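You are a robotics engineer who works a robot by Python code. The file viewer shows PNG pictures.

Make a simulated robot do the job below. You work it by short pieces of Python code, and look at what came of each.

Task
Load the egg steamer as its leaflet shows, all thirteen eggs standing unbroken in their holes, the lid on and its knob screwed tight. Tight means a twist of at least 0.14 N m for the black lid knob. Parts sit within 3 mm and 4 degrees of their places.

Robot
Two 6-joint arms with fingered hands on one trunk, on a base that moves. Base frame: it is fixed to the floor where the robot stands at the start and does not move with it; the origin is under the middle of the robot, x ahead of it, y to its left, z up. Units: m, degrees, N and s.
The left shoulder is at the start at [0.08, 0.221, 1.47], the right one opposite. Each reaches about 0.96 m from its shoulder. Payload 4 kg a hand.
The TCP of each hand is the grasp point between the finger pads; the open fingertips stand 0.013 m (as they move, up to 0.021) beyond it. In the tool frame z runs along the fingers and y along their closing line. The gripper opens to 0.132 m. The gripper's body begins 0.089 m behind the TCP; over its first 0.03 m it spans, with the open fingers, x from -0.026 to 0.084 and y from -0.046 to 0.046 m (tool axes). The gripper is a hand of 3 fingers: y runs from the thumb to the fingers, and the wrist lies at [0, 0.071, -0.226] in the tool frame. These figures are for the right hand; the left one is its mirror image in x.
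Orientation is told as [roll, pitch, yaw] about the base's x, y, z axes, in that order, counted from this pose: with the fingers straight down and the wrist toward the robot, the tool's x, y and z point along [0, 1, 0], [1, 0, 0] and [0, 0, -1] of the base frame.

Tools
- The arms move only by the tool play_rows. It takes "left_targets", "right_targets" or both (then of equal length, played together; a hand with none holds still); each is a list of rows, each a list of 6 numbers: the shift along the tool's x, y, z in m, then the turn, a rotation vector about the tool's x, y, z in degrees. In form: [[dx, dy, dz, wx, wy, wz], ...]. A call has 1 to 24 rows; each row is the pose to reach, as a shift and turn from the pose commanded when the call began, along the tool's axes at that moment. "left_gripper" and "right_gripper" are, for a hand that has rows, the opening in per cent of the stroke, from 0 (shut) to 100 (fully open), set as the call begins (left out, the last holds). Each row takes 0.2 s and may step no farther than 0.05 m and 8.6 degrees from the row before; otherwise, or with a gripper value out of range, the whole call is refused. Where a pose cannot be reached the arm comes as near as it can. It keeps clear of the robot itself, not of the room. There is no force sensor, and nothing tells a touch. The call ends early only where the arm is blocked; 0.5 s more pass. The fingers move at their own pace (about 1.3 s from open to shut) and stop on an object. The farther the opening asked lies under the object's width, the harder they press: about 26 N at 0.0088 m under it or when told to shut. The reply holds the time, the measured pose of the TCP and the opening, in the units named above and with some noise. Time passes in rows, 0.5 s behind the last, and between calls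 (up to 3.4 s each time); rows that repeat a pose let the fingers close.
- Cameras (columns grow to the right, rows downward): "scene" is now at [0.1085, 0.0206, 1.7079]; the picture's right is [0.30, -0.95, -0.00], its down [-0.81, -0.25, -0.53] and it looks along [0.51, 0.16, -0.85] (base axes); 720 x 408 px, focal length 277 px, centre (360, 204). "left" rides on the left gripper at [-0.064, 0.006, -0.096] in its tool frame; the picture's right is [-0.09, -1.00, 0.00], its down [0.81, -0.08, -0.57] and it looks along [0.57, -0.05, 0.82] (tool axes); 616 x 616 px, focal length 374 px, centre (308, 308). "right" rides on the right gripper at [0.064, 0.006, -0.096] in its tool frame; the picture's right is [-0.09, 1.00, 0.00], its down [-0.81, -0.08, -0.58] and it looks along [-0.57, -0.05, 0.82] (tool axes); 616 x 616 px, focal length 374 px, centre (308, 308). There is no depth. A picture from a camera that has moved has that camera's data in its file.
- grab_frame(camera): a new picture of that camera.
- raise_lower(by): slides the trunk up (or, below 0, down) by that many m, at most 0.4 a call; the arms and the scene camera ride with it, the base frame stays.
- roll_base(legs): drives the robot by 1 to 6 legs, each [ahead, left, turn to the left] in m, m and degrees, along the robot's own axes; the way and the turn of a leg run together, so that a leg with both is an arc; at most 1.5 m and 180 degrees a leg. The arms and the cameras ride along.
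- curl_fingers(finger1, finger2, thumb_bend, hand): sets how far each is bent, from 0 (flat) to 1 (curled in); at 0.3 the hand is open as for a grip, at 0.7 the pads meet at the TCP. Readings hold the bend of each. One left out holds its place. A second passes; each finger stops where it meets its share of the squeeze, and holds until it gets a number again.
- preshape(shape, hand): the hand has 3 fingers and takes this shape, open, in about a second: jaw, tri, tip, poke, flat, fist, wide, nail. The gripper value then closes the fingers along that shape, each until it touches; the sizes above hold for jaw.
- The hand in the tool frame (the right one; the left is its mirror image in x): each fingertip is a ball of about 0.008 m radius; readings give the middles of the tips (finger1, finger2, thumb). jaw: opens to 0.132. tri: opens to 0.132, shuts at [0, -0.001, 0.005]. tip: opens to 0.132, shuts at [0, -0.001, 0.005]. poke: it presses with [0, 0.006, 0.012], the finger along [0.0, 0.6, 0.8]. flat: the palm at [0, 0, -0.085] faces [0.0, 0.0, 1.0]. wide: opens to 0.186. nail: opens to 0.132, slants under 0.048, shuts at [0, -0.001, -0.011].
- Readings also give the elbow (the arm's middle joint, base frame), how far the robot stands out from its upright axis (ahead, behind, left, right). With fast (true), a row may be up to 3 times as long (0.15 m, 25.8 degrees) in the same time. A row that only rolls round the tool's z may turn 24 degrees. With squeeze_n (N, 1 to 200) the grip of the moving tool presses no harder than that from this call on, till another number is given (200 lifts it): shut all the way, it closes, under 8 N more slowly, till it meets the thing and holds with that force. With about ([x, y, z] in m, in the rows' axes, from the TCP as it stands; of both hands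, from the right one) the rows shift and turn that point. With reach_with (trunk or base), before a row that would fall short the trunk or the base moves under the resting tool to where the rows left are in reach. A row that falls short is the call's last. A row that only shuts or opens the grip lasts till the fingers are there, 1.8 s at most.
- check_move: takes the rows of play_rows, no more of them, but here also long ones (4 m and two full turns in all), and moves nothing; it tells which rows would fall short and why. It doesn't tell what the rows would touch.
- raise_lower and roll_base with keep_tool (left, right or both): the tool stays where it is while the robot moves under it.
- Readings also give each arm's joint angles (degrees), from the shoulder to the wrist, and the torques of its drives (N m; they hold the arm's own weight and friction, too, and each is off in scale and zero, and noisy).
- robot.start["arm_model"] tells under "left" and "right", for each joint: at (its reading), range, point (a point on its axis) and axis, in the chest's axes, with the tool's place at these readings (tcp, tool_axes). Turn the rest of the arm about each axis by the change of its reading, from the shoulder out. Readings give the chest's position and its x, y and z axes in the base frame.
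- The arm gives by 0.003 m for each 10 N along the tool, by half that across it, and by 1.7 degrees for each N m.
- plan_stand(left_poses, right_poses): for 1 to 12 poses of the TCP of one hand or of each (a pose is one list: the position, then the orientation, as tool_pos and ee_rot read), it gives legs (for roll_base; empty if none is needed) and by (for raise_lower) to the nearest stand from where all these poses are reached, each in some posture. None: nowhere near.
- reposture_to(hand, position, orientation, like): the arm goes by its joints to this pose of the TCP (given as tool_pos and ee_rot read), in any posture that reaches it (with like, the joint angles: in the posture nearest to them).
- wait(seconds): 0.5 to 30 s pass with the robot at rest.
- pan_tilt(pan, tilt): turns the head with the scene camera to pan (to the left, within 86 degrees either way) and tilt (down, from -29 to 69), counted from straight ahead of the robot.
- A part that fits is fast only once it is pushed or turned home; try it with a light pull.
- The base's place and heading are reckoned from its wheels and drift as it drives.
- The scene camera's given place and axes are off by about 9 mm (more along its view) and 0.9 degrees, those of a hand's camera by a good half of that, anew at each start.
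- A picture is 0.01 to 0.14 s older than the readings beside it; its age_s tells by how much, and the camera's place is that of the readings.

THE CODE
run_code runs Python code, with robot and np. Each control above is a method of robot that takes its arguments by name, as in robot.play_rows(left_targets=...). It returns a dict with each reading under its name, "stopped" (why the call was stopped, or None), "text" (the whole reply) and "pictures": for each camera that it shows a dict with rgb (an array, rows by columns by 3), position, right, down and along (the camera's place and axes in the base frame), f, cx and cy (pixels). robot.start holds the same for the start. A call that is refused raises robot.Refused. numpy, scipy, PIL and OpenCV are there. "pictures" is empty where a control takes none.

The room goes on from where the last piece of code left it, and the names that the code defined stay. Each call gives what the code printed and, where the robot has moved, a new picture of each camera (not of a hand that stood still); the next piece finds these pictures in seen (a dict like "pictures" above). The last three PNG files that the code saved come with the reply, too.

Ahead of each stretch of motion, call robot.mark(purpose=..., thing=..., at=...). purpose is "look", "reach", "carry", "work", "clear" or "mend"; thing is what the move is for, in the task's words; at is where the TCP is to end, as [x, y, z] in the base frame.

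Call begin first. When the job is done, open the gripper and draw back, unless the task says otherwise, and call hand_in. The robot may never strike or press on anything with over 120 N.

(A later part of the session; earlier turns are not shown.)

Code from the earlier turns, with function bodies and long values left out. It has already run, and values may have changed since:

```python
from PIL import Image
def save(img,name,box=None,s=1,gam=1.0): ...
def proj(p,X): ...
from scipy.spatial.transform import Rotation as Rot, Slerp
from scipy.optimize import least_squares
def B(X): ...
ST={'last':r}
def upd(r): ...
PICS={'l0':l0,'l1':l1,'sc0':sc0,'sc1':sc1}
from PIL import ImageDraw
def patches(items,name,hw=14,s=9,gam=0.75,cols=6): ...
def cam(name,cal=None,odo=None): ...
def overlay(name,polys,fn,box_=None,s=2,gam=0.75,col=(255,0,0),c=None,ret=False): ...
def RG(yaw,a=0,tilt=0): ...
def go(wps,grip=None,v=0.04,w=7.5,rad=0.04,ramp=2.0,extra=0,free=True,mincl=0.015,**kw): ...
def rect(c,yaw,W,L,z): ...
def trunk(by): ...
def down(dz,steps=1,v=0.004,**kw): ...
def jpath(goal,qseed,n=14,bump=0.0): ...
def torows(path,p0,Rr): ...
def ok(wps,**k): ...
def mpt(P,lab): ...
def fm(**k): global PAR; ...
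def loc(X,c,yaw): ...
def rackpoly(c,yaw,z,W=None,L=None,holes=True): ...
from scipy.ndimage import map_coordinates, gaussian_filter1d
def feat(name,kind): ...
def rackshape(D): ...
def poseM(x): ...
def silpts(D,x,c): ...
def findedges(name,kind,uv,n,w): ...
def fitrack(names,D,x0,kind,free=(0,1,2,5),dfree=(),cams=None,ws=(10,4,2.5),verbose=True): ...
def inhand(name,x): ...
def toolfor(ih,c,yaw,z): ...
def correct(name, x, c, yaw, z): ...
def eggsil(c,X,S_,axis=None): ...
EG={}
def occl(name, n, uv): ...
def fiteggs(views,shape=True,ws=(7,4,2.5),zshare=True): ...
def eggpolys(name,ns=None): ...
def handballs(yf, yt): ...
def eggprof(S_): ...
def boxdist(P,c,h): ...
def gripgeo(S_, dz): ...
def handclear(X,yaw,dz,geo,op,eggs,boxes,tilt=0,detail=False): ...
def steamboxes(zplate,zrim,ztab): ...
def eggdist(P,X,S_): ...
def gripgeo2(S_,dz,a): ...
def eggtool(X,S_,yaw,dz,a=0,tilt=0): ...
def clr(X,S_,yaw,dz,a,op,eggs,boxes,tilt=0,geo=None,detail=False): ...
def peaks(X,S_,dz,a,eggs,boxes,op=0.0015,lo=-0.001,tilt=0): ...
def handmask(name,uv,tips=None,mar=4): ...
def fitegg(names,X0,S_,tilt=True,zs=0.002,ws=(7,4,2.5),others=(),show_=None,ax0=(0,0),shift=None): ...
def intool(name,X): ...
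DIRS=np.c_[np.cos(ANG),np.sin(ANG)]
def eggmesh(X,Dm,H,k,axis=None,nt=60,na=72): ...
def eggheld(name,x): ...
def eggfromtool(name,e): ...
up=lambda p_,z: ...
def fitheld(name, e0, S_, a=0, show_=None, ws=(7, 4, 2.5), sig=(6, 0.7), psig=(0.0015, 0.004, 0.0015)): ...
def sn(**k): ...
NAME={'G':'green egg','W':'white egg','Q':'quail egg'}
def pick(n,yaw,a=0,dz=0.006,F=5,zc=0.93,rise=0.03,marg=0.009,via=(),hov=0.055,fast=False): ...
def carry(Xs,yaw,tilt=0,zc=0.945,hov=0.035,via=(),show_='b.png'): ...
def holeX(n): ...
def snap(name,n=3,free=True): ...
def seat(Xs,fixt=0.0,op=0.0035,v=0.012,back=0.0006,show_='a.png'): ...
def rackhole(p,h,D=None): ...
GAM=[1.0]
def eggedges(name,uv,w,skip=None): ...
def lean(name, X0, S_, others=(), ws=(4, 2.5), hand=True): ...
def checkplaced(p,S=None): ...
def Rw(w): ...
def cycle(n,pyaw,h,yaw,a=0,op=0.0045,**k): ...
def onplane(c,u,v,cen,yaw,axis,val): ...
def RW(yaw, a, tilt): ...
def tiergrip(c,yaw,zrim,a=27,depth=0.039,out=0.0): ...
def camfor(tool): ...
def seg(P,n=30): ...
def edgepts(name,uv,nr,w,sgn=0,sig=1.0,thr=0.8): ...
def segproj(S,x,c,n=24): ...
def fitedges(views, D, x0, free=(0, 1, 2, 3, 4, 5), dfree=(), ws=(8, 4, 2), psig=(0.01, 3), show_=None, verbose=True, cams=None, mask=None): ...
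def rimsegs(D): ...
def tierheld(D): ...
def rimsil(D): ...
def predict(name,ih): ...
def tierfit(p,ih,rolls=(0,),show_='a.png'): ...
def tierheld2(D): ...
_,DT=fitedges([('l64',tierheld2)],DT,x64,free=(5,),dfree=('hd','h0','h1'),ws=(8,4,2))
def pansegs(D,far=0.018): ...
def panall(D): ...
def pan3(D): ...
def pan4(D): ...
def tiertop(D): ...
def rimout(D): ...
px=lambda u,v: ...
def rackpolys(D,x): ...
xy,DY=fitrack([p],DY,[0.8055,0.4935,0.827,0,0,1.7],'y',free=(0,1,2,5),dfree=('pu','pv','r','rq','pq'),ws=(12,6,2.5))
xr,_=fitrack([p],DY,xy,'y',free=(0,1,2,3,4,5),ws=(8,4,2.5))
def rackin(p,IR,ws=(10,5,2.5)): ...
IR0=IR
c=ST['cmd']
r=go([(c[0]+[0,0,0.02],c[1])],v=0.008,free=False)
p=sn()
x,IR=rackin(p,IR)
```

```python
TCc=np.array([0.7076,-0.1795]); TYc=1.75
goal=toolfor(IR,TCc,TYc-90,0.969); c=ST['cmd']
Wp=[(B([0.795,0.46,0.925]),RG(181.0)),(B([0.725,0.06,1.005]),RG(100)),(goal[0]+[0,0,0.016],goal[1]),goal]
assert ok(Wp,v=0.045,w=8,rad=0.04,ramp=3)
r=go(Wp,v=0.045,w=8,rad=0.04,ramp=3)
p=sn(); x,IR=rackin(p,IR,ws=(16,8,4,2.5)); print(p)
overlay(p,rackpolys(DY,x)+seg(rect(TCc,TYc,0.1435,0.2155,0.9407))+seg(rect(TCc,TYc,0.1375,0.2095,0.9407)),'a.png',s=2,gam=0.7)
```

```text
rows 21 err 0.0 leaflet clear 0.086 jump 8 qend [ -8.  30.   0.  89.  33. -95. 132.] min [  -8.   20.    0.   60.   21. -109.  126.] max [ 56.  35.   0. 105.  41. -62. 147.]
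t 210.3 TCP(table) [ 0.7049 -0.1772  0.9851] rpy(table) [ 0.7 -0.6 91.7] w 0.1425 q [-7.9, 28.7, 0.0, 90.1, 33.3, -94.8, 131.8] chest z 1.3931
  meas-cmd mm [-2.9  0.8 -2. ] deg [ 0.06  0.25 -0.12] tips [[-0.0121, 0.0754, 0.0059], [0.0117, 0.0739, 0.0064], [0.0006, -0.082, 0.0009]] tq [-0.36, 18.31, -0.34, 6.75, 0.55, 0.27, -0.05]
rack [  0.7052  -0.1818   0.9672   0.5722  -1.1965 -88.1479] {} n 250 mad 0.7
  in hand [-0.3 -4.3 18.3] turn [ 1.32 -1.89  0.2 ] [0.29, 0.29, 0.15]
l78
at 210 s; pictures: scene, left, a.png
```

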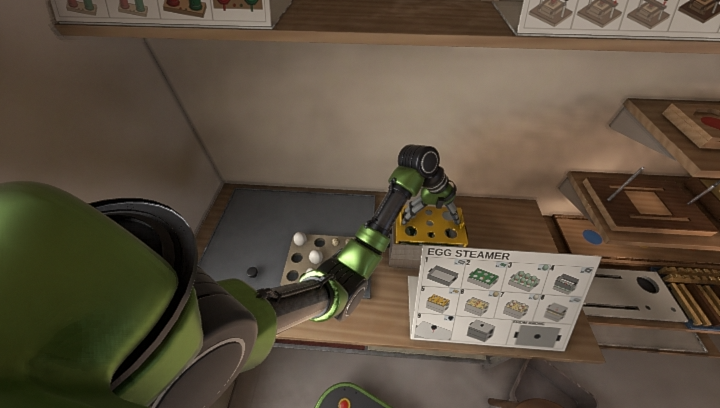

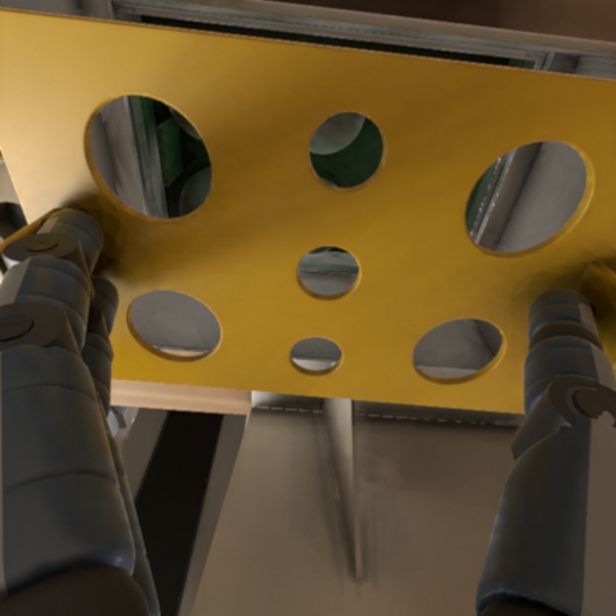

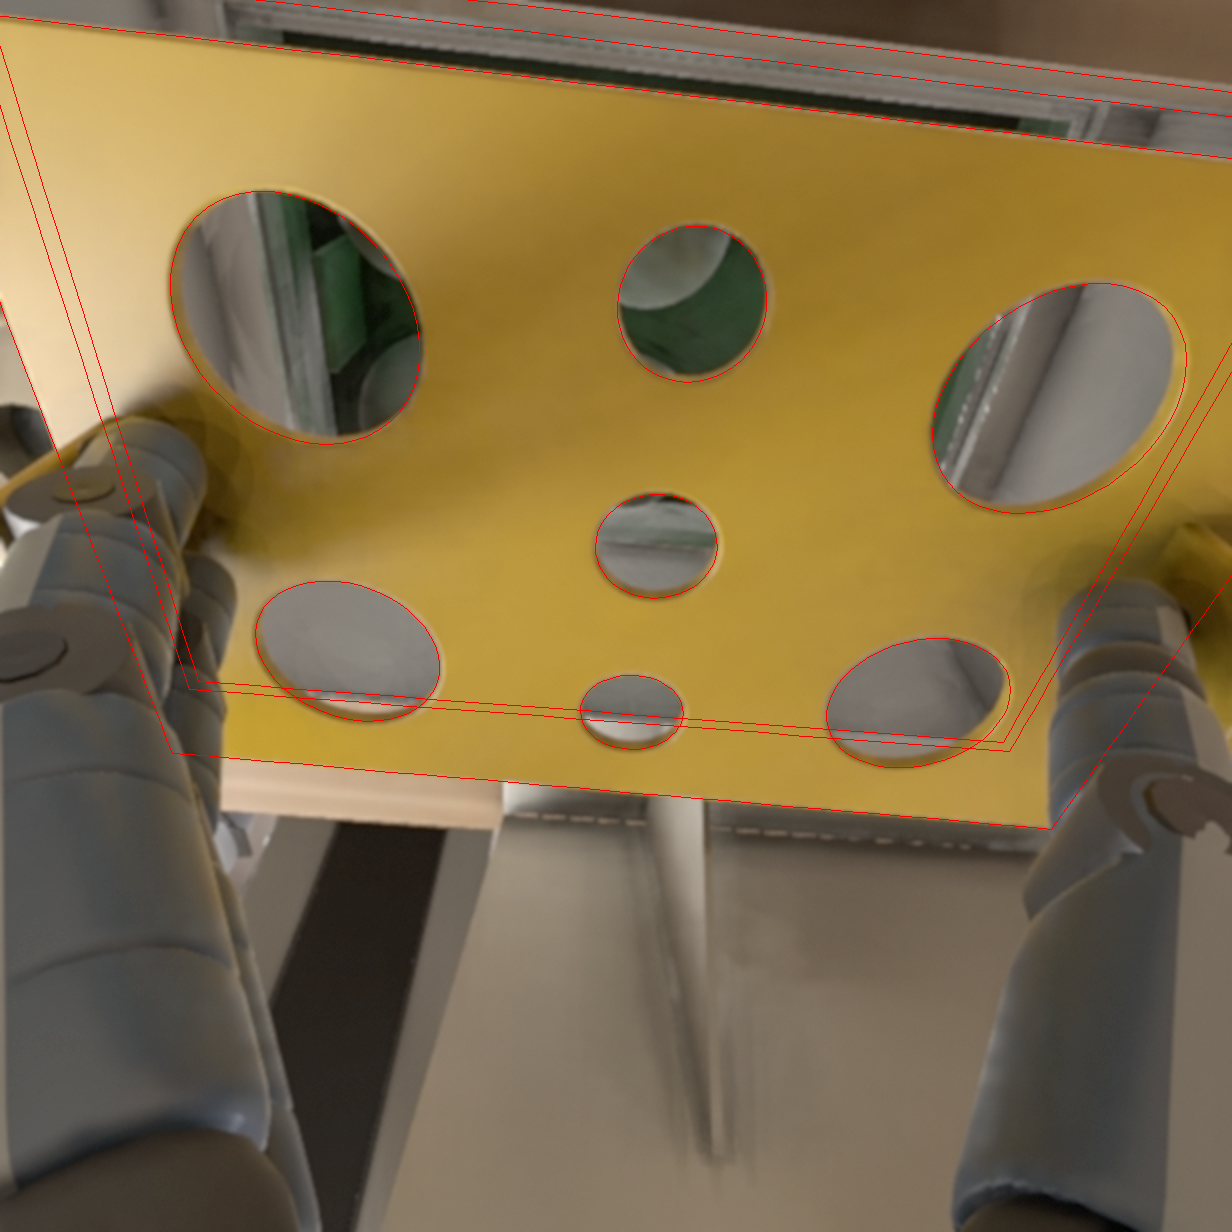

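```python
goal=correct(p,x,(0.7081,-0.1790),TYc-90,0.9675); c=ST['cmd']
r=go([(goal[0],goal[1]),(goal[0]+[0,0,-0.012],goal[1])],v=0.006,w=1.2,rad=0.002,ramp=1,free=False)
p=sn(n=2,free=False); z0=IR[0][2]; x,IR=rackin(p,IR,ws=(12,6,2.5)); print(p)
assert x[2]<0.958 and abs(IR[0][2]-z0)<0.002 and max(abs(x[3]),abs(x[4]))<2.2
goal=correct(p,x,np.array([0.7081,-0.1792]),TYc-90,0.916)
r=go([(up(goal[0],goal[0][2]+0.033),goal[1]),goal],v=0.013,w=1.5,rad=0.004,ramp=1.5,free=False)
p=sn(n=2,free=False); x,IR=rackin(p,IR,ws=(12,6,2.5)); print(p)
overlay(p,rackpolys(DY,x)+seg(rect(TCc,TYc,0.1435,0.2155,0.9407))+seg(rect(TCc,TYc,0.1375,0.2095,0.9407)),'a.png',s=2,gam=0.7)
```

```text
rows 4 err 0.0 leaflet clear 0.083 jump 2 qend [ -8.  30.   0.  86.  33. -94. 131.] min [ -8.  30.   0.  86.  33. -95. 131.] max [ -8.  31.   0.  88.  33. -94. 132.]
t 211.6 TCP(table) [ 0.7084 -0.1755  0.9751] rpy(table) [ 0.8 -1.8 91.7] w 0.1425 q [-7.9, 28.9, 0.0, 88.1, 32.3, -94.1, 130.8] chest z 1.3931
  meas-cmd mm [-1.8 -0.1  0.2] deg [ 0.07 -0.28  0.02] tips [[-0.0121, 0.0754, 0.0059], [0.0117, 0.0739, 0.0064], [0.0006, -0.082, 0.0009]] tq [-0.1, 17.45, -0.41, 6.62, 0.53, 0.39, -0.09]
rack [  0.7079  -0.1795   0.9568   0.5235   0.178  -88.3102] {} n 258 mad 0.65
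  in hand [-0.1 -4.5 18.4] turn [ 1.36 -1.76  0.13] [0.29, 0.29, 0.15]
l79
rows 5 err 0.0 leaflet clear 0.071 jump 2 qend [ -8.  28.   0.  82.  33. -89. 128.] min [ -8.  28.   0.  82.  33. -94. 128.] max [ -8.  30.   0.  86.  33. -89. 131.]
t 213.1 TCP(table) [ 0.7103 -0.1762  0.9333] rpy(table) [ 1.2 -1.9 91.7] w 0.1425 q [-7.7, 27.4, 0.0, 83.4, 32.5, -89.4, 127.7] chest z 1.3931
  meas-cmd mm [-0.2 -1.1 -0.7] deg [ 0.35 -0.4  -0.03] tips [[-0.0121, 0.0754, 0.0059], [0.0117, 0.0739, 0.0064], [0.0006, -0.082, 0.0009]] tq [-0.13, 17.12, -0.36, 7.34, 0.55, 0.19, -0.04]
rack [  0.7082  -0.1788   0.9147   0.5171   0.4044 -88.3536] {} n 215 mad 0.89
  in hand [ 0.8 -4.6 19.1] turn [ 1.87 -1.65  0.08] [0.29, 0.29, 0.15]
l80
at 213 s; pictures: scene, left, a.png
```

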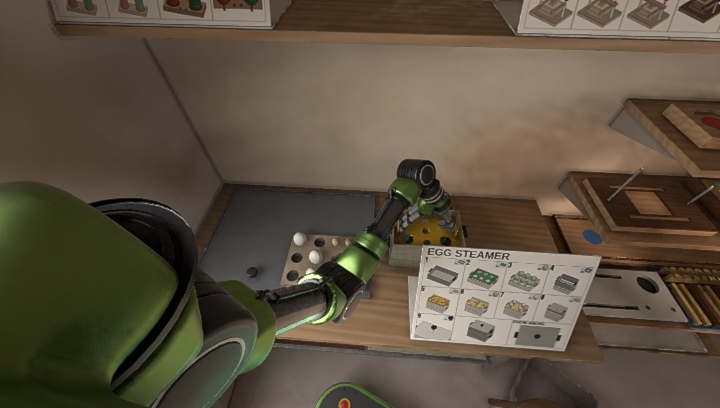

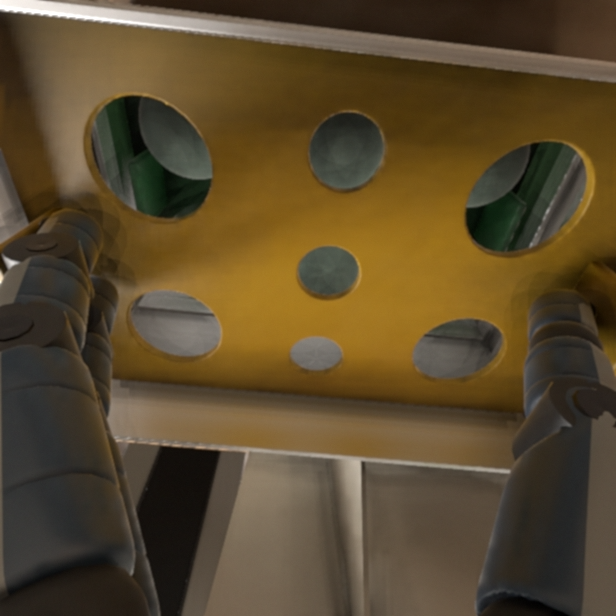

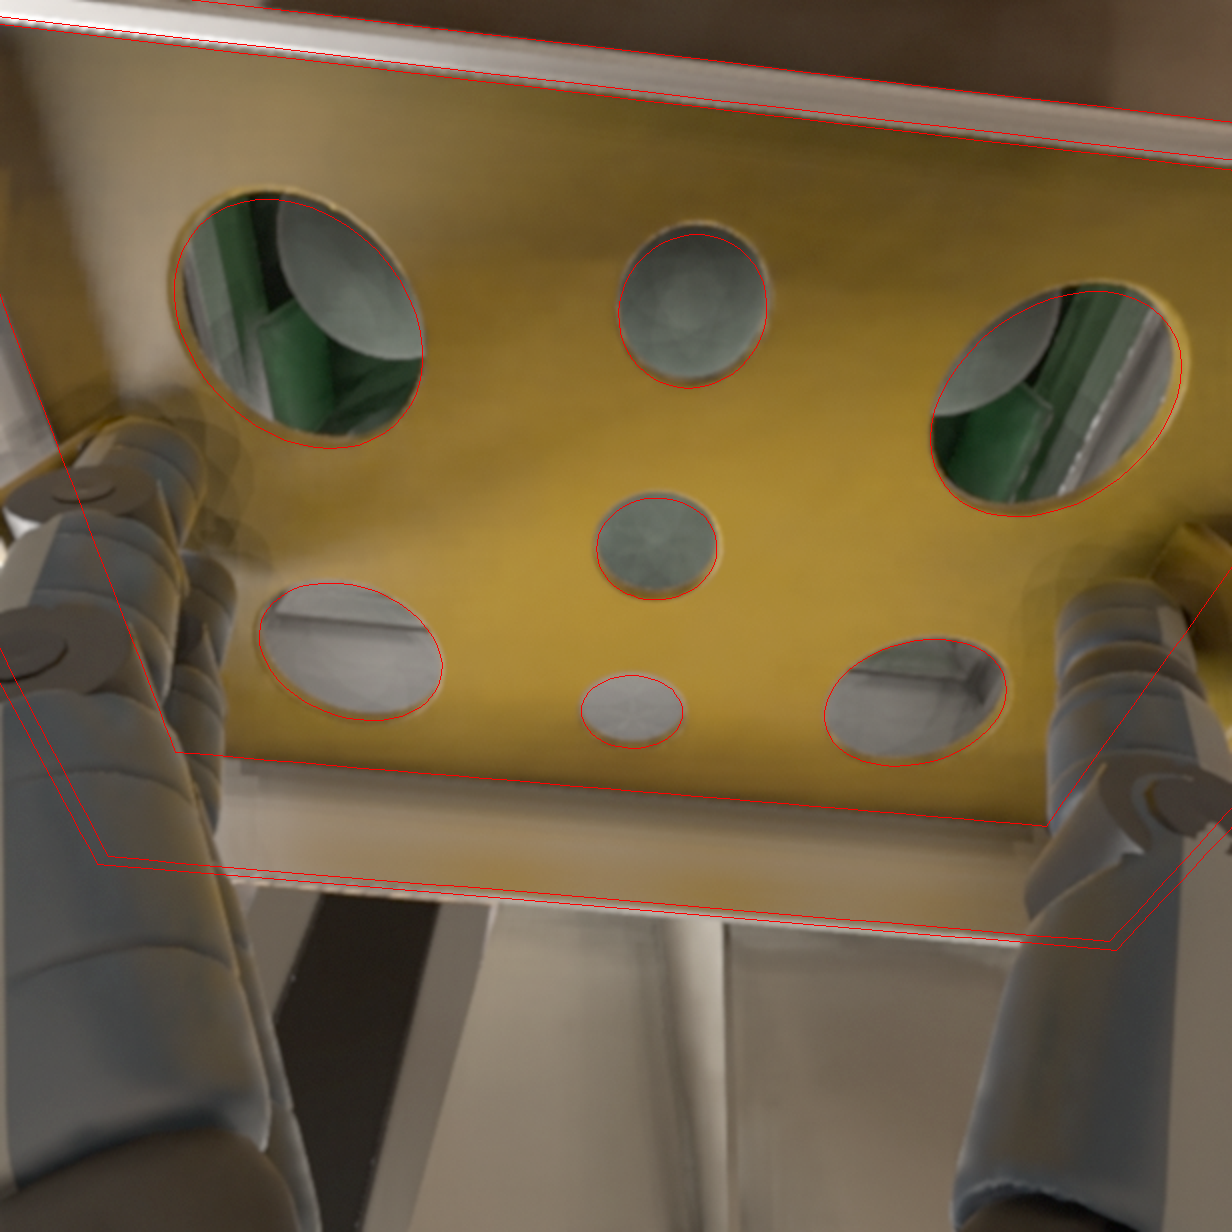

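```python
_rs=rackshape
def rackshape(D):
    P,N=_rs(D)
    if D.get('only'): k=28*len(D['holes'](D)); return P[-k:],N[-k:]
    return P,N
DY['only']=True
x,IR=rackin(p,IR,ws=(6,2.5)); t0=np.array(ST['last']['left_joint torques'])
r=down(0.0062,v=0.003); print((np.array(r['left_joint torques'])-t0).round(2))
p=sn(n=2,free=False); x,IR=rackin(p,IR,ws=(8,4,2.5)); print(p)
```

```text
rack [  0.7094  -0.1788   0.9157  -0.6405   0.4591 -88.2785] {} n 180 mad 0.82
  in hand [-0.4 -4.5 18.1] turn [ 0.71 -1.6   0.14] [0.29, 0.29, 0.15]
rows 5 err 0.0 leaflet clear 0.069 jump 1 qend [ -8.  28.   0.  82.  33. -89. 127.] min [ -8.  28.   0.  82.  33. -89. 127.] max [ -8.  28.   0.  82.  33. -89. 128.]
t 214.4 TCP(table) [ 0.7083 -0.1751  0.931 ] rpy(table) [ 1.  -1.5 91.7] w 0.1425 q [-7.7, 27.0, 0.0, 83.2, 32.8, -88.6, 127.3] chest z 1.3947
  meas-cmd mm [-2.2 -0.   3.2] deg [-0.05 -0.61 -0.03] tips [[-0.0121, 0.0754, 0.0059], [0.0117, 0.0739, 0.0064], [0.0006, -0.082, 0.0009]] tq [-1.71, 13.23, -0.36, 3.47, 0.27, 0.02, -0.01]
[-1.58 -3.89  0.   -3.87 -0.28 -0.17  0.03]
rack [  0.7084  -0.1795   0.9125  -0.2251   0.0237 -88.2107] {} n 180 mad 0.79
  in hand [-0.4 -4.6 18. ] turn [ 0.92 -1.6   0.13] [0.29, 0.29, 0.16]
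l81
at 214 s; pictures: scene, left
```

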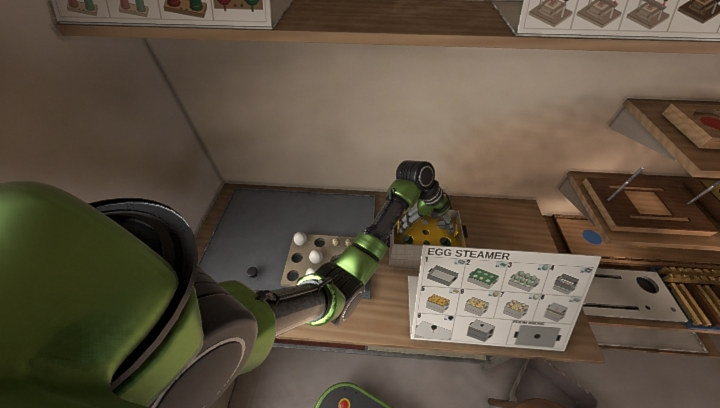

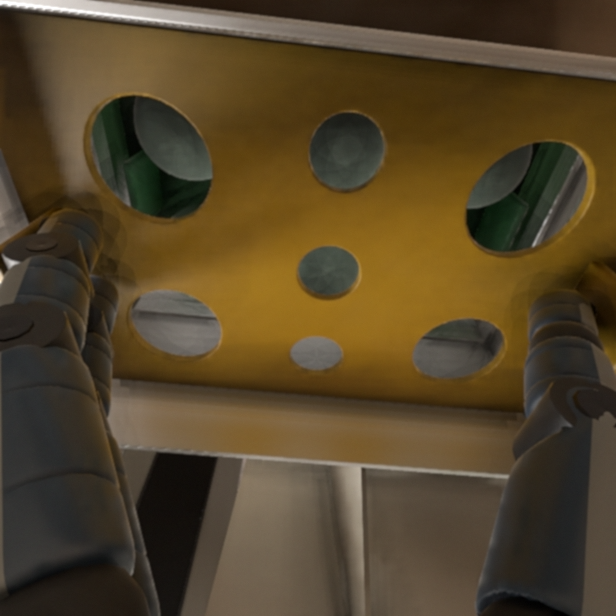

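```python
robot.mark(purpose='clear',thing='yellow rack',at=list(map(float,ST['cmd'][0]+[0,0,0.09])))
c=ST['cmd']; r=go([(c[0]+[0,0,0.0032],c[1])],v=0.002,ramp=1,free=False,grip=85,extra=1); print(r['left_shape'],r['left_width'])
assert r['left_width']<0.125
c=ST['cmd']; r=go([(c[0]+[0,0,0.095],RG(91.7))],v=0.028,ramp=2.5,grip=40)
p=sn(); print(p); DY['only']=True
x,_=fitrack([p],DY,[0.7084,-0.1795,0.9125,0,0,-88.2],'y',free=(0,1,2,3,4,5),ws=(6,2.5))
overlay(p,rackpolys(DY,x)+seg(rect(TCc,TYc,0.1435,0.2155,0.9407)),'a.png',s=2,gam=0.7)
```

```text
rows 4 err 0.0 leaflet clear 0.07 jump 2 qend [ -8.  28.   0.  81.  33. -89. 127.] min [ -8.  28.   0.  81.  33. -89. 127.] max [ -8.  28.   0.  81.  33. -89. 127.]
t 216.1 TCP(table) [ 0.7091 -0.1754  0.9303] rpy(table) [ 1.3 -1.7 91.7] w 0.1133 q [-7.8, 27.0, 0.0, 83.2, 32.6, -88.9, 127.5] chest z 1.3929
  meas-cmd mm [-1.4 -0.3 -0.7] deg [ 0.15 -0.3  -0.03] tips [[-0.0115, 0.0629, 0.007], [0.0123, 0.0621, 0.0064], [-0.0005, -0.0694, 0.0016]] tq [-1.19, 16.96, -0.44, 6.23, 0.38, 0.14, 0.0]
jaw 0.1133
rows 6 err 0.0 leaflet clear 0.072 jump 3 qend [ -8.  32.   0.  92.  34. -99. 134.] min [ -8.  28.   0.  83.  33. -99. 128.] max [ -8.  32.   0.  92.  34. -90. 134.]
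t 217.9 TCP(table) [ 0.7097 -0.1757  1.0264] rpy(table) [-0.1 -0.4 91.8] w 0.0522 q [-7.5, 31.3, 0.0, 93.1, 33.6, -99.2, 134.1] chest z 1.3929
  meas-cmd mm [-0.8 -0.6  0.4] deg [ 0.4  -0.09  0.1 ] tips [[-0.0118, 0.0338, 0.0048], [0.0125, 0.0341, 0.0045], [0.0, -0.0353, 0.0037]] tq [-0.43, 17.62, -0.53, 5.79, 0.42, 0.22, 0.01]
l82
rack [  0.7097  -0.1777   0.9123  -0.9056  -0.4699 -88.0889] {} n 183 mad 0.51
at 218 s; pictures: scene, left, a.png
```

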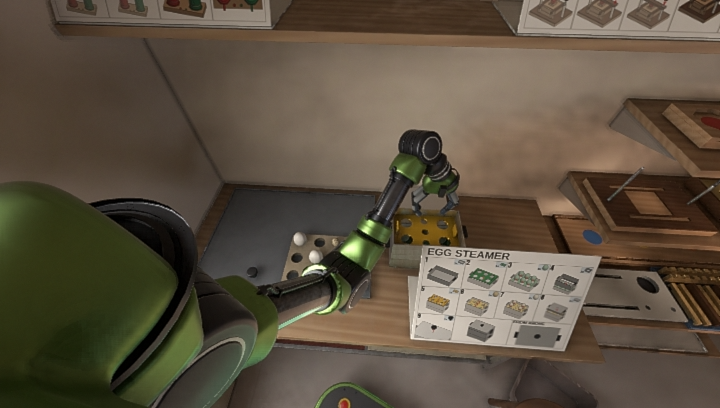

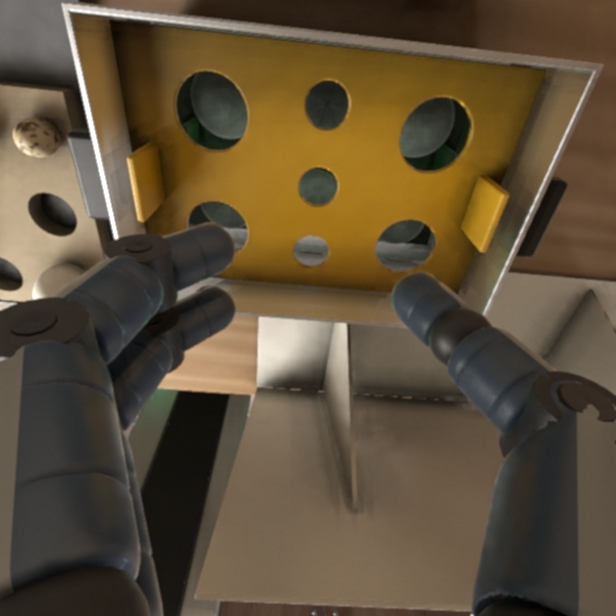

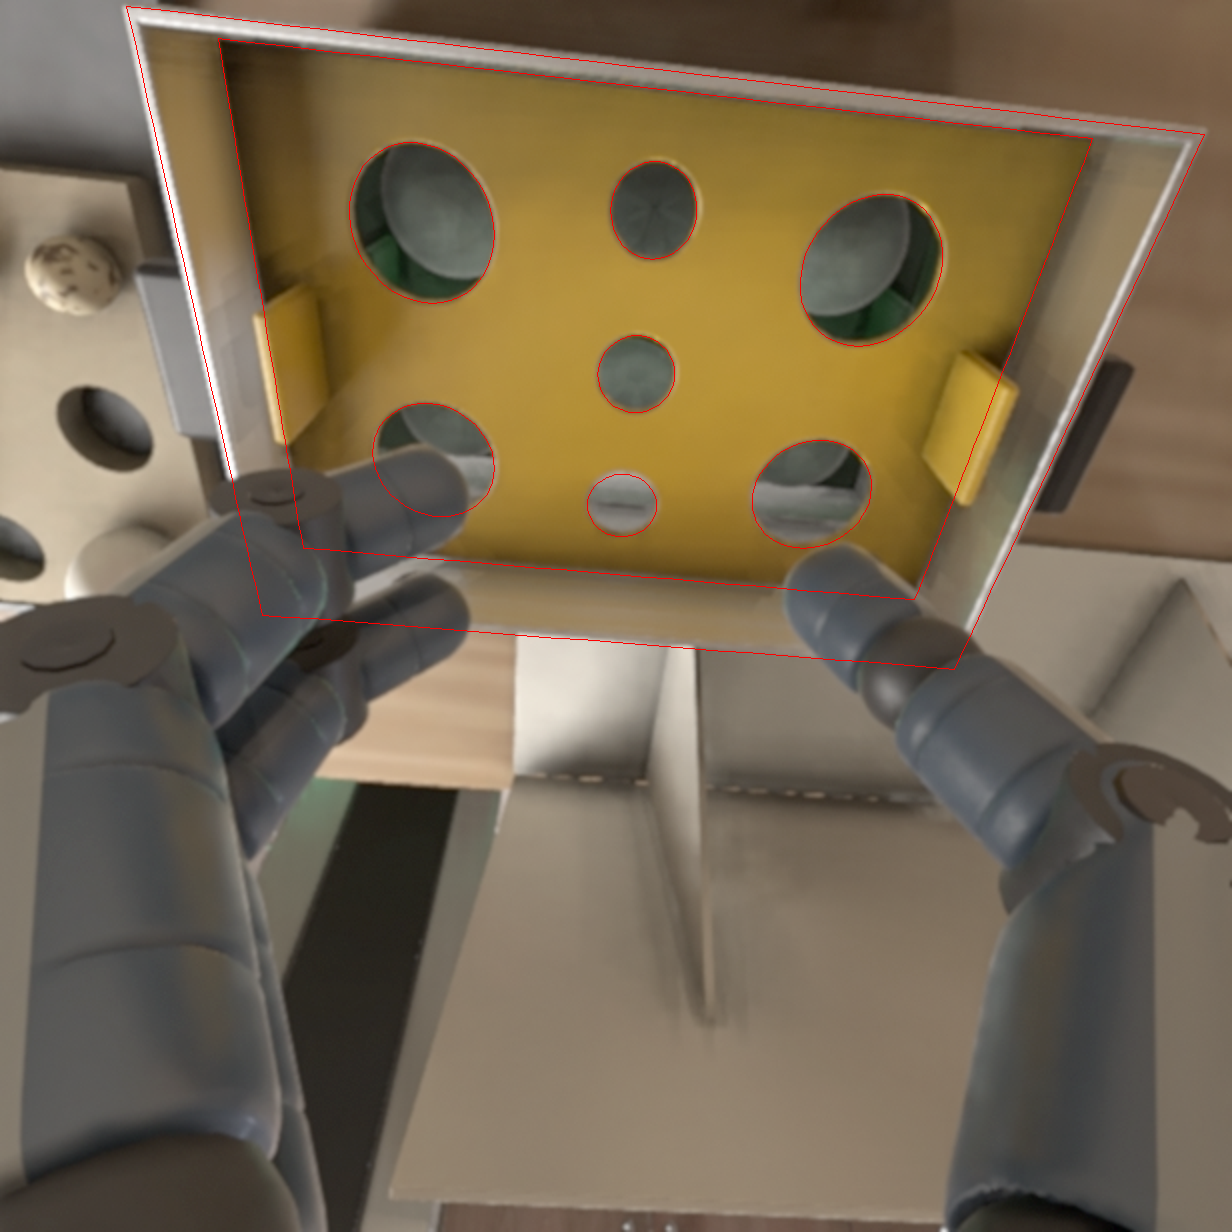

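```python
xY,_=fitrack(['l82'],DY,[0.7084,-0.1795,0.9125,0,0,-88.2],'y',free=(0,1,2,5),ws=(4,2.5))
xt,Dt=fitedges([('l82',rimsegs)],dict(DT,L=0.2155,t=0.003),[0.708,-0.1795,0.9407,0,0,1.75],free=(0,1,2,5),dfree=('L',),ws=(3,2))
QV={}
for q_ in ('Q1','Q2','Q3'):
    X_=np.r_[EG[q_][:2],0.834]; L2=[]
    for n in PICS:
        if n[0]!='l': continue
        c=cam(n); dd=(X_-c['position'])@c['along']
        if dd<0.05 or dd>0.30: continue
        uv=proj(c,X_); rr=374*0.018/dd
        if min(uv)<rr or max(uv)>616-rr: continue
        if 'tips' in PICS[n] and handmask(n,uv[None],mar=rr*0.7)[0]: continue
        L2.append((round(dd,3),n,uv))
    QV[q_]=sorted(L2,key=lambda a:a[0]); print(q_,[(a,b) for a,b,_ in QV[q_]])
for q_,f in zip(QV,('a.png','b.png','c.png')): patches([(n,q_,*uv) for _,n,uv in QV[q_][:15]],f,hw=50,s=3,cols=5)
```

```text
rack [  0.7097  -0.1778   0.9123   0.       0.     -88.1659] {} n 183 mad 0.59
pose [ 0.7085 -0.1787  0.9415] [0.  0.  1.9] {'L': 0.2158} sd [0.0001 0.0001 0.0004 0.0454 0.0004]
    [(3, 0.2), (4, 0.1), (10, 1.5), (21, 0.1), (19, -0.2), (22, -0.3), (17, 0.9), (17, 0.3)]
Q1 [(np.float64(0.11), 'l48'), (np.float64(0.11), 'l49'), (np.float64(0.154), 'l47'), (np.float64(0.162), 'l0'), (np.float64(0.268), 'l19'), (np.float64(0.268), 'l20'), (np.float64(0.283), 'l21'), (np.float64(0.284), 'l64')]
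Q2 [(np.float64(0.13), 'l48'), (np.float64(0.13), 'l49'), (np.float64(0.174), 'l47'), (np.float64(0.293), 'l19'), (np.float64(0.293), 'l20')]
Q3 [(np.float64(0.098), 'l53'), (np.float64(0.099), 'l54'), (np.float64(0.142), 'l52'), (np.float64(0.196), 'l47'), (np.float64(0.21), 'l26'), (np.float64(0.213), 'l8'), (np.float64(0.213), 'l9'), (np.float64(0.271), 'l82')]
at 218 s; pictures: a.png, b.png, c.png
```

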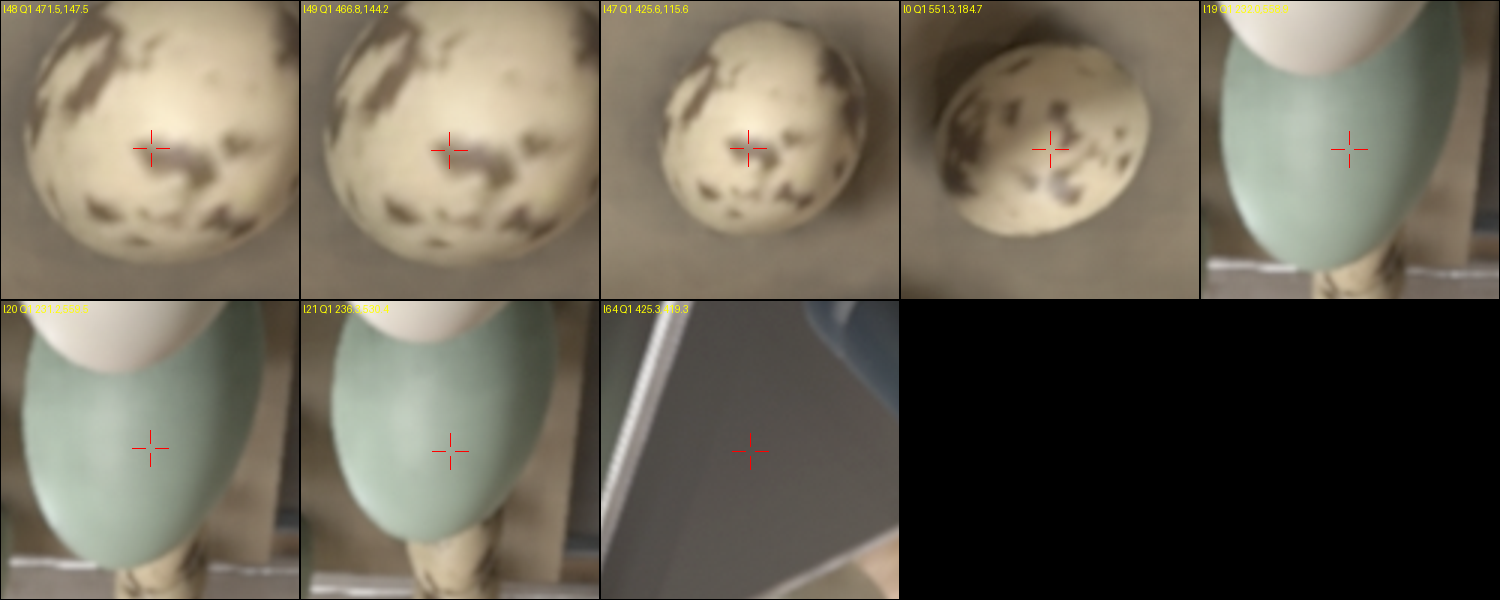

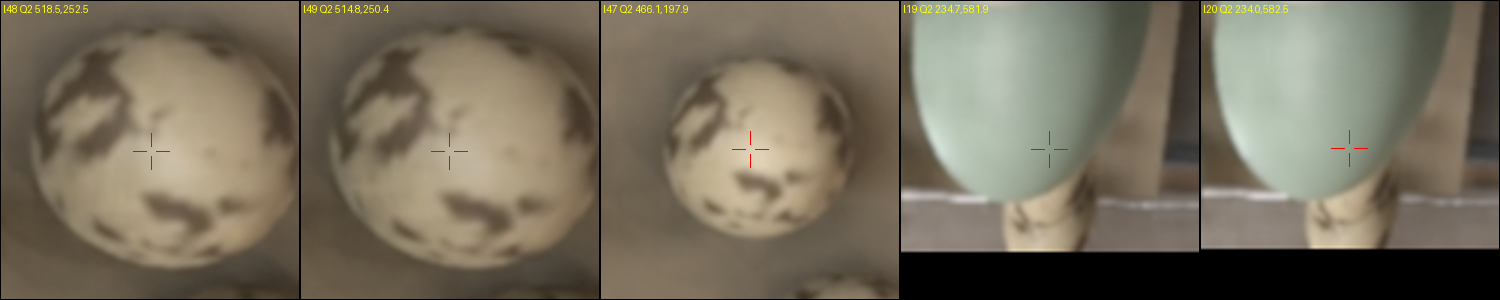

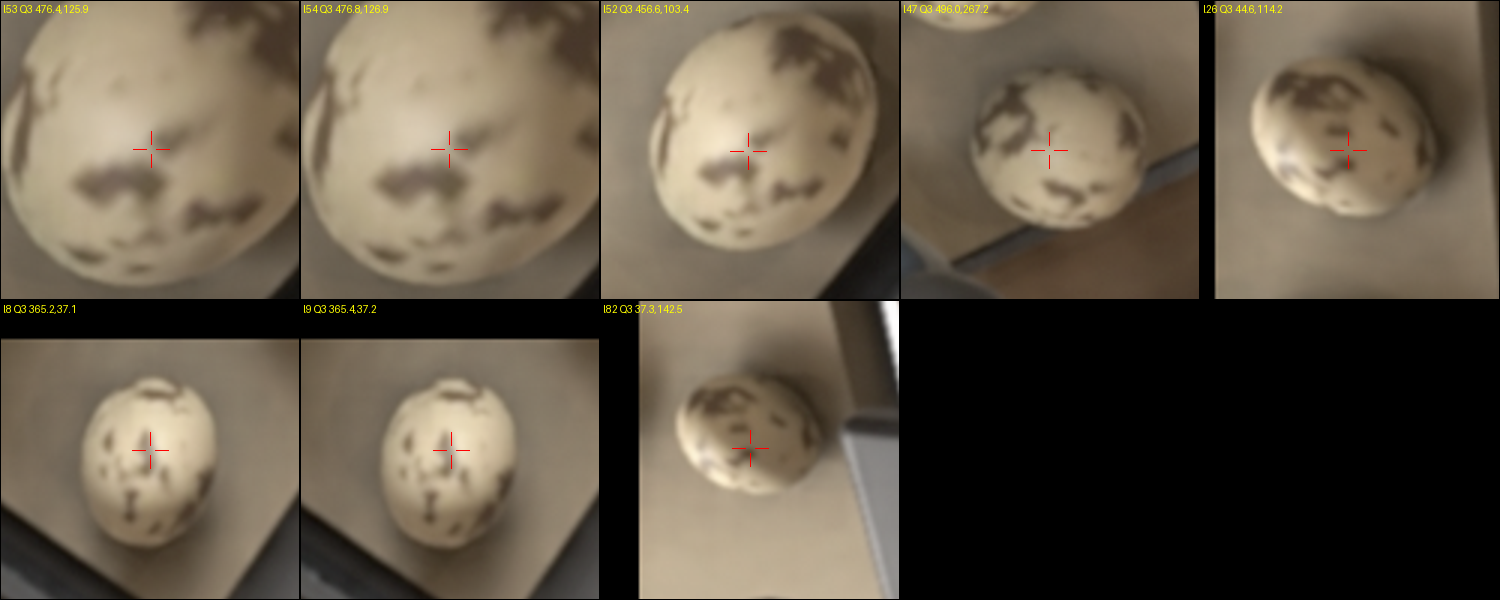

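```python
print(NAME, GAM)
_ee=eggedges; QM=[False]
def eggedges(name,uv,w,skip=None):
    if not QM[0]: return _ee(name,uv,w)
    f=PICS[name]['f32']; s=np.arange(-w-3,w+3.01,0.125); xy=uv[:,None,:]+s[None,:,None]*DIRS[:,None,:]-0.5; tg=np.c_[-DIRS[:,1],DIRS[:,0]][:,None,:]
    pr=sum(np.stack([map_coordinates(f[...,i],[(xy+t*tg)[...,1],(xy+t*tg)[...,0]],order=1,mode='nearest') for i in range(3)],-1) for t in(-1.5,0,1.5))/3
    g3=gaussian_filter1d(pr,6,axis=1,order=1)*8; g=np.linalg.norm(g3,axis=2); K=[];G=[]
    for i in range(len(uv)):
        gi=g[i]; pk=[k for k in range(25,len(s)-25) if gi[k]>=gi[k-1] and gi[k]>gi[k+1] and gi[k]>max(4.0,0.45*gi[24:-24].max())]
        if pk:
            k=pk[-1]; ins=pr[i,k-14]; K.append(k); G.append(ins[1]>0.62*np.percentile(pr[:,:24,1],60) and len(pk)==1)
        else: K.append(len(s)//2); G.append(False)
    return (uv*DIRS).sum(1)+s[K],np.array(G)&(uv.min(1)>3)&(uv.max(1)<613)
QM[0]=True
VQ=[('Q1','l48'),('Q1','l47'),('Q1','l0'),('Q1','l1'),('Q1','l63'),('Q2','l48'),('Q2','l47'),('Q2','l0'),('Q2','l1'),('Q2','l63'),('Q3','l53'),('Q3','l52'),('Q3','l47'),('Q3','l26'),('Q3','l8'),('Q3','l82'),('Q3','l1'),('Q3','l72')]
xq=np.r_[0.6885,0.1122,0.690,0.0685,0.6912,0.0252,0.8345,0.026,0.0335,0.09]; sh=np.zeros((len(VQ),2)); CQ=[cam(n) for _,n in VQ]
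def qs(z,k,i): j=int(k[1])-1; return eggsil(CQ[i],np.r_[z[2*j:2*j+2]+z[10+2*i:12+2*i],z[6]],z[7:10])
z=np.r_[xq,sh.ravel()]
for w in (8,5,3,2):
    E=[eggedges(n,qs(z,k,i)[0],w) for i,(k,n) in enumerate(VQ)]
    s=least_squares(lambda y: np.r_[np.concatenate([(qs(y,k,i)[1]-h)[g] for i,((k,n),(h,g)) in enumerate(zip(VQ,E))]),y[10:]/0.0007*1.5,(y[9]-0.09)/0.05],z,x_scale=np.r_[[.001]*9,0.02,[.001]*(2*len(VQ))],loss='cauchy',f_scale=max(w/4,0.6),max_nfev=8); z=s.x
    print(w,z[:10].round(4),np.median(abs(s.fun)).round(2),[int(g.sum()) for h,g in E])
print((z[10:].reshape(-1,2)*1000).round(1).tolist())
ims=[]
for i,(k,n) in enumerate(VQ):
    uv=qs(z,k,i)[0]; u,v=uv.mean(0).astype(int); hw=int(max(np.ptp(uv,axis=0))*0.65); sc=260/(2*hw)
    im=Image.fromarray((255*(PICS[n]['rgb']/255.)**0.7).astype(np.uint8)).crop((u-hw,v-hw,u+hw,v+hw)).resize((260,260),Image.BICUBIC); d=ImageDraw.Draw(im); q2=(uv-[u-hw,v-hw])*sc
    d.line([tuple(a) for a in np.r_[q2,q2[:1]]],fill=(255,0,0)); d.text((3,3),k+n,fill=(255,255,0)); ims.append(np.array(im))
Image.fromarray(np.vstack([np.hstack(ims[i:i+6]) for i in (0,6,12)])).save('a.png')
```

```text
{'G': 'green egg', 'W': 'white egg', 'Q': 'quail egg'} [2.2]
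8 [0.6893 0.1117 0.6906 0.0676 0.693  0.0242 0.8341 0.0244 0.0322 0.0915] 1.06 [46, 57, 48, 50, 35, 52, 46, 30, 52, 43, 53, 51, 40, 42, 44, 35, 55, 29]
5 [0.6894 0.1116 0.6908 0.0675 0.6927 0.024  0.8345 0.0246 0.0305 0.0953] 0.75 [31, 48, 50, 77, 26, 55, 58, 22, 83, 33, 48, 39, 53, 42, 38, 47, 85, 23]
3 [0.6896 0.1122 0.6909 0.0677 0.6928 0.0241 0.837  0.0244 0.028  0.2237] 0.53 [60, 58, 56, 86, 35, 62, 64, 27, 79, 38, 41, 63, 65, 65, 67, 56, 83, 36]
2 [0.6895 0.1128 0.691  0.068  0.6929 0.0238 0.838  0.0241 0.0277 0.2833] 0.44 [60, 56, 53, 76, 47, 58, 64, 32, 77, 40, 59, 57, 59, 76, 71, 69, 84, 32]
[[0.1, 0.1], [-0.0, -0.1], [-0.0, -2.2], [-2.3, 0.2], [1.4, -1.8], [-0.0, 0.6], [0.2, -0.2], [-0.1, -1.0], [-2.2, 0.9], [5.3, 0.0], [-0.1, 1.1], [0.1, 0.5], [-0.5, -0.1], [0.4, 1.4], [-0.7, -1.4], [1.2, -0.0], [-2.3, -0.0], [2.3, -0.8]]
at 218 s; pictures: a.png
```

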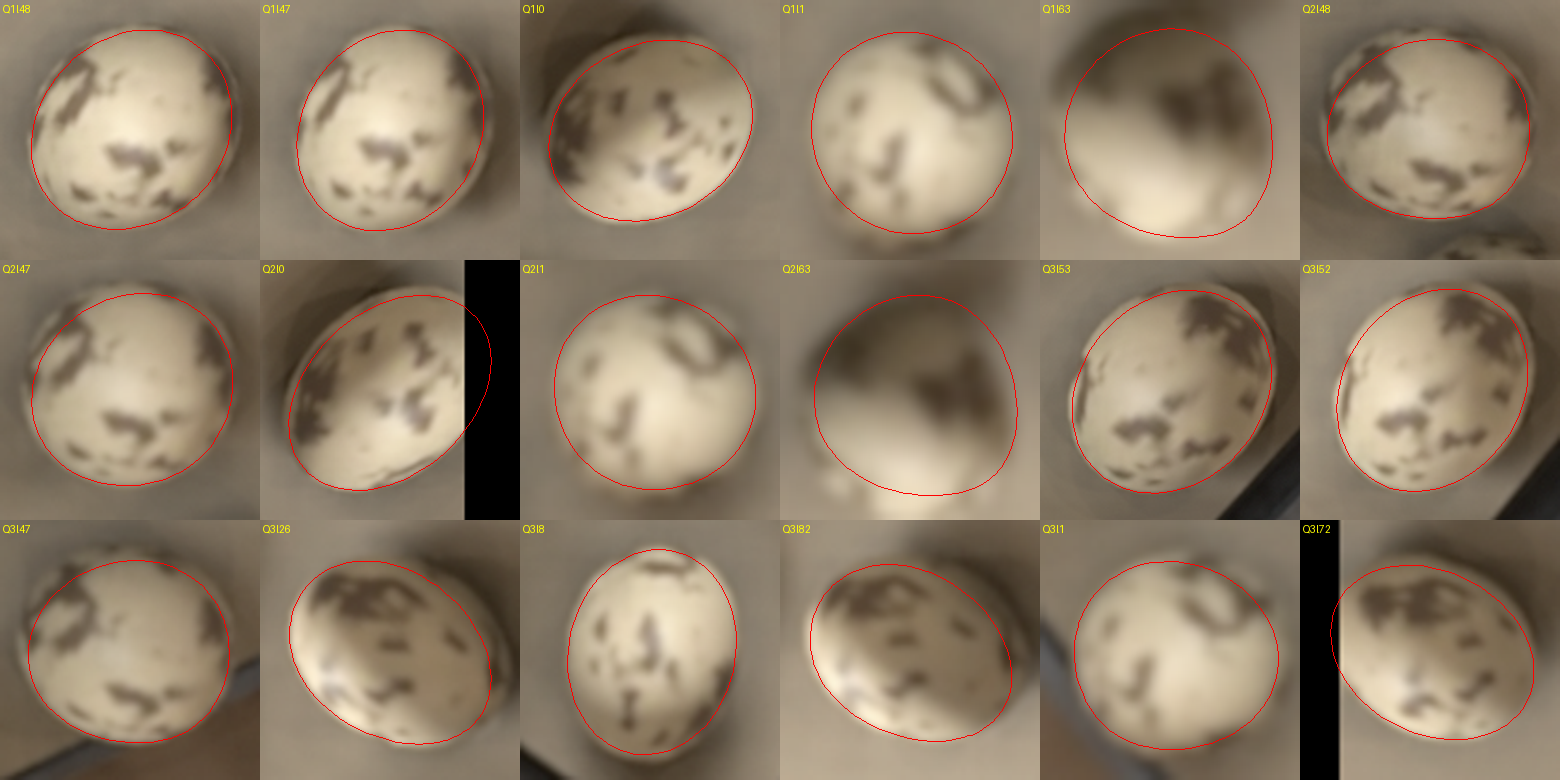

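```python
def eggedges(name,uv,w,skip=None):
    if not QM[0]: return _ee(name,uv,w)
    f=PICS[name]['f32']; s=np.arange(-w-3,w+3.01,0.125); xy=uv[:,None,:]+s[None,:,None]*DIRS[:,None,:]-0.5; tg=np.c_[-DIRS[:,1],DIRS[:,0]][:,None,:]
    pr=sum(np.stack([map_coordinates(f[...,i],[(xy+t*tg)[...,1],(xy+t*tg)[...,0]],order=1,mode='nearest') for i in range(3)],-1) for t in(-2,-1,0,1,2))/5
    g3=gaussian_filter1d(pr,6,axis=1,order=1)*8; g=np.linalg.norm(g3,axis=2); K=[];G=[]
    for i in range(len(uv)):
        gi=g[i]; pk=[k for k in range(25,len(s)-25) if gi[k]>=gi[k-1] and gi[k]>gi[k+1] and gi[k]>max(3.0,0.15*gi[24:-24].max()) and gi[k+22]<0.6*gi[k]]
        K.append(pk[-1] if pk else len(s)//2); G.append(bool(pk))
    return (uv*DIRS).sum(1)+s[K],np.array(G)&(uv.min(1)>3)&(uv.max(1)<613)
VQ=[('Q1','l48'),('Q1','l49'),('Q1','l47'),('Q1','l0'),('Q2','l48'),('Q2','l49'),('Q2','l47'),('Q2','l0'),('Q3','l53'),('Q3','l52'),('Q3','l47'),('Q3','l26'),('Q3','l8'),('Q3','l82'),('Q3','l72')]
CQ=[cam(n) for _,n in VQ]; z=np.r_[0.6893,0.1117,0.6906,0.0676,0.6925,0.0242,0.834,0.0256,0.033,0.09,np.zeros(2*len(VQ))]
for w in (6,4,2.5,2):
    E=[eggedges(n,qs(z,k,i)[0],w) for i,(k,n) in enumerate(VQ)]
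    s=least_squares(lambda y: np.r_[np.concatenate([(qs(y,k,i)[1]-h)[g] for i,((k,n),(h,g)) in enumerate(zip(VQ,E))]),y[10:]/0.0007*1.5,(y[9]-0.09)/0.005],z,x_scale=np.r_[[.001]*9,0.02,[.001]*(2*len(VQ))],loss='cauchy',f_scale=max(w/4,0.6),max_nfev=8); z=s.x
    print(w,z[:10].round(4),np.median(abs(s.fun)).round(2),[int(g.sum()) for h,g in E])
print((z[10:].reshape(-1,2)*1000).round(1).tolist())
ims=[]
for i,(k,n) in enumerate(VQ):
    uv=qs(z,k,i)[0]; u,v=uv.mean(0).astype(int); hw=int(max(np.ptp(uv,axis=0))*0.65); sc=300/(2*hw)
    im=Image.fromarray((255*(PICS[n]['rgb']/255.)**0.7).astype(np.uint8)).crop((u-hw,v-hw,u+hw,v+hw)).resize((300,300),Image.BICUBIC); d=ImageDraw.Draw(im); q2=(uv-[u-hw,v-hw])*sc
    for a in q2[::2]: d.point(tuple(a),fill=(255,0,0)); d.point(tuple(a+[1,0]),fill=(255,0,0))
    d.text((3,3),k+n,fill=(255,255,0)); ims.append(np.array(im))
Image.fromarray(np.vstack([np.hstack(ims[i:i+5]) for i in (0,5,10)])).save('a.png')
```

```text
6 [0.6901 0.1117 0.6915 0.0676 0.6935 0.0239 0.8335 0.0259 0.0331 0.0906] 0.49 [95, 91, 91, 94, 93, 96, 96, 67, 94, 96, 94, 93, 95, 94, 70]
4 [0.6903 0.112  0.6916 0.0678 0.6933 0.024  0.8338 0.026  0.0329 0.0886] 0.32 [92, 87, 90, 93, 92, 89, 86, 67, 93, 93, 87, 85, 96, 89, 63]
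2.5 [0.6903 0.1123 0.6915 0.0684 0.6933 0.0242 0.8343 0.026  0.0328 0.0886] 0.26 [86, 86, 81, 86, 87, 87, 80, 63, 93, 91, 78, 83, 96, 78, 62]
2 [0.6903 0.1123 0.6916 0.0683 0.6933 0.024  0.8342 0.026  0.0329 0.0884] 0.24 [85, 80, 75, 86, 83, 87, 80, 63, 92, 92, 76, 80, 93, 76, 65]
[[0.0, 0.2], [0.2, 0.0], [-0.0, -0.2], [-0.5, -1.7], [0.0, 0.1], [0.2, 0.1], [-0.0, -0.2], [-0.2, -1.9], [-0.1, 1.0], [0.2, 0.3], [-0.4, -0.1], [0.1, 0.7], [-0.4, -1.8], [1.2, -0.2], [2.2, -0.9]]
at 218 s; pictures: a.png
```

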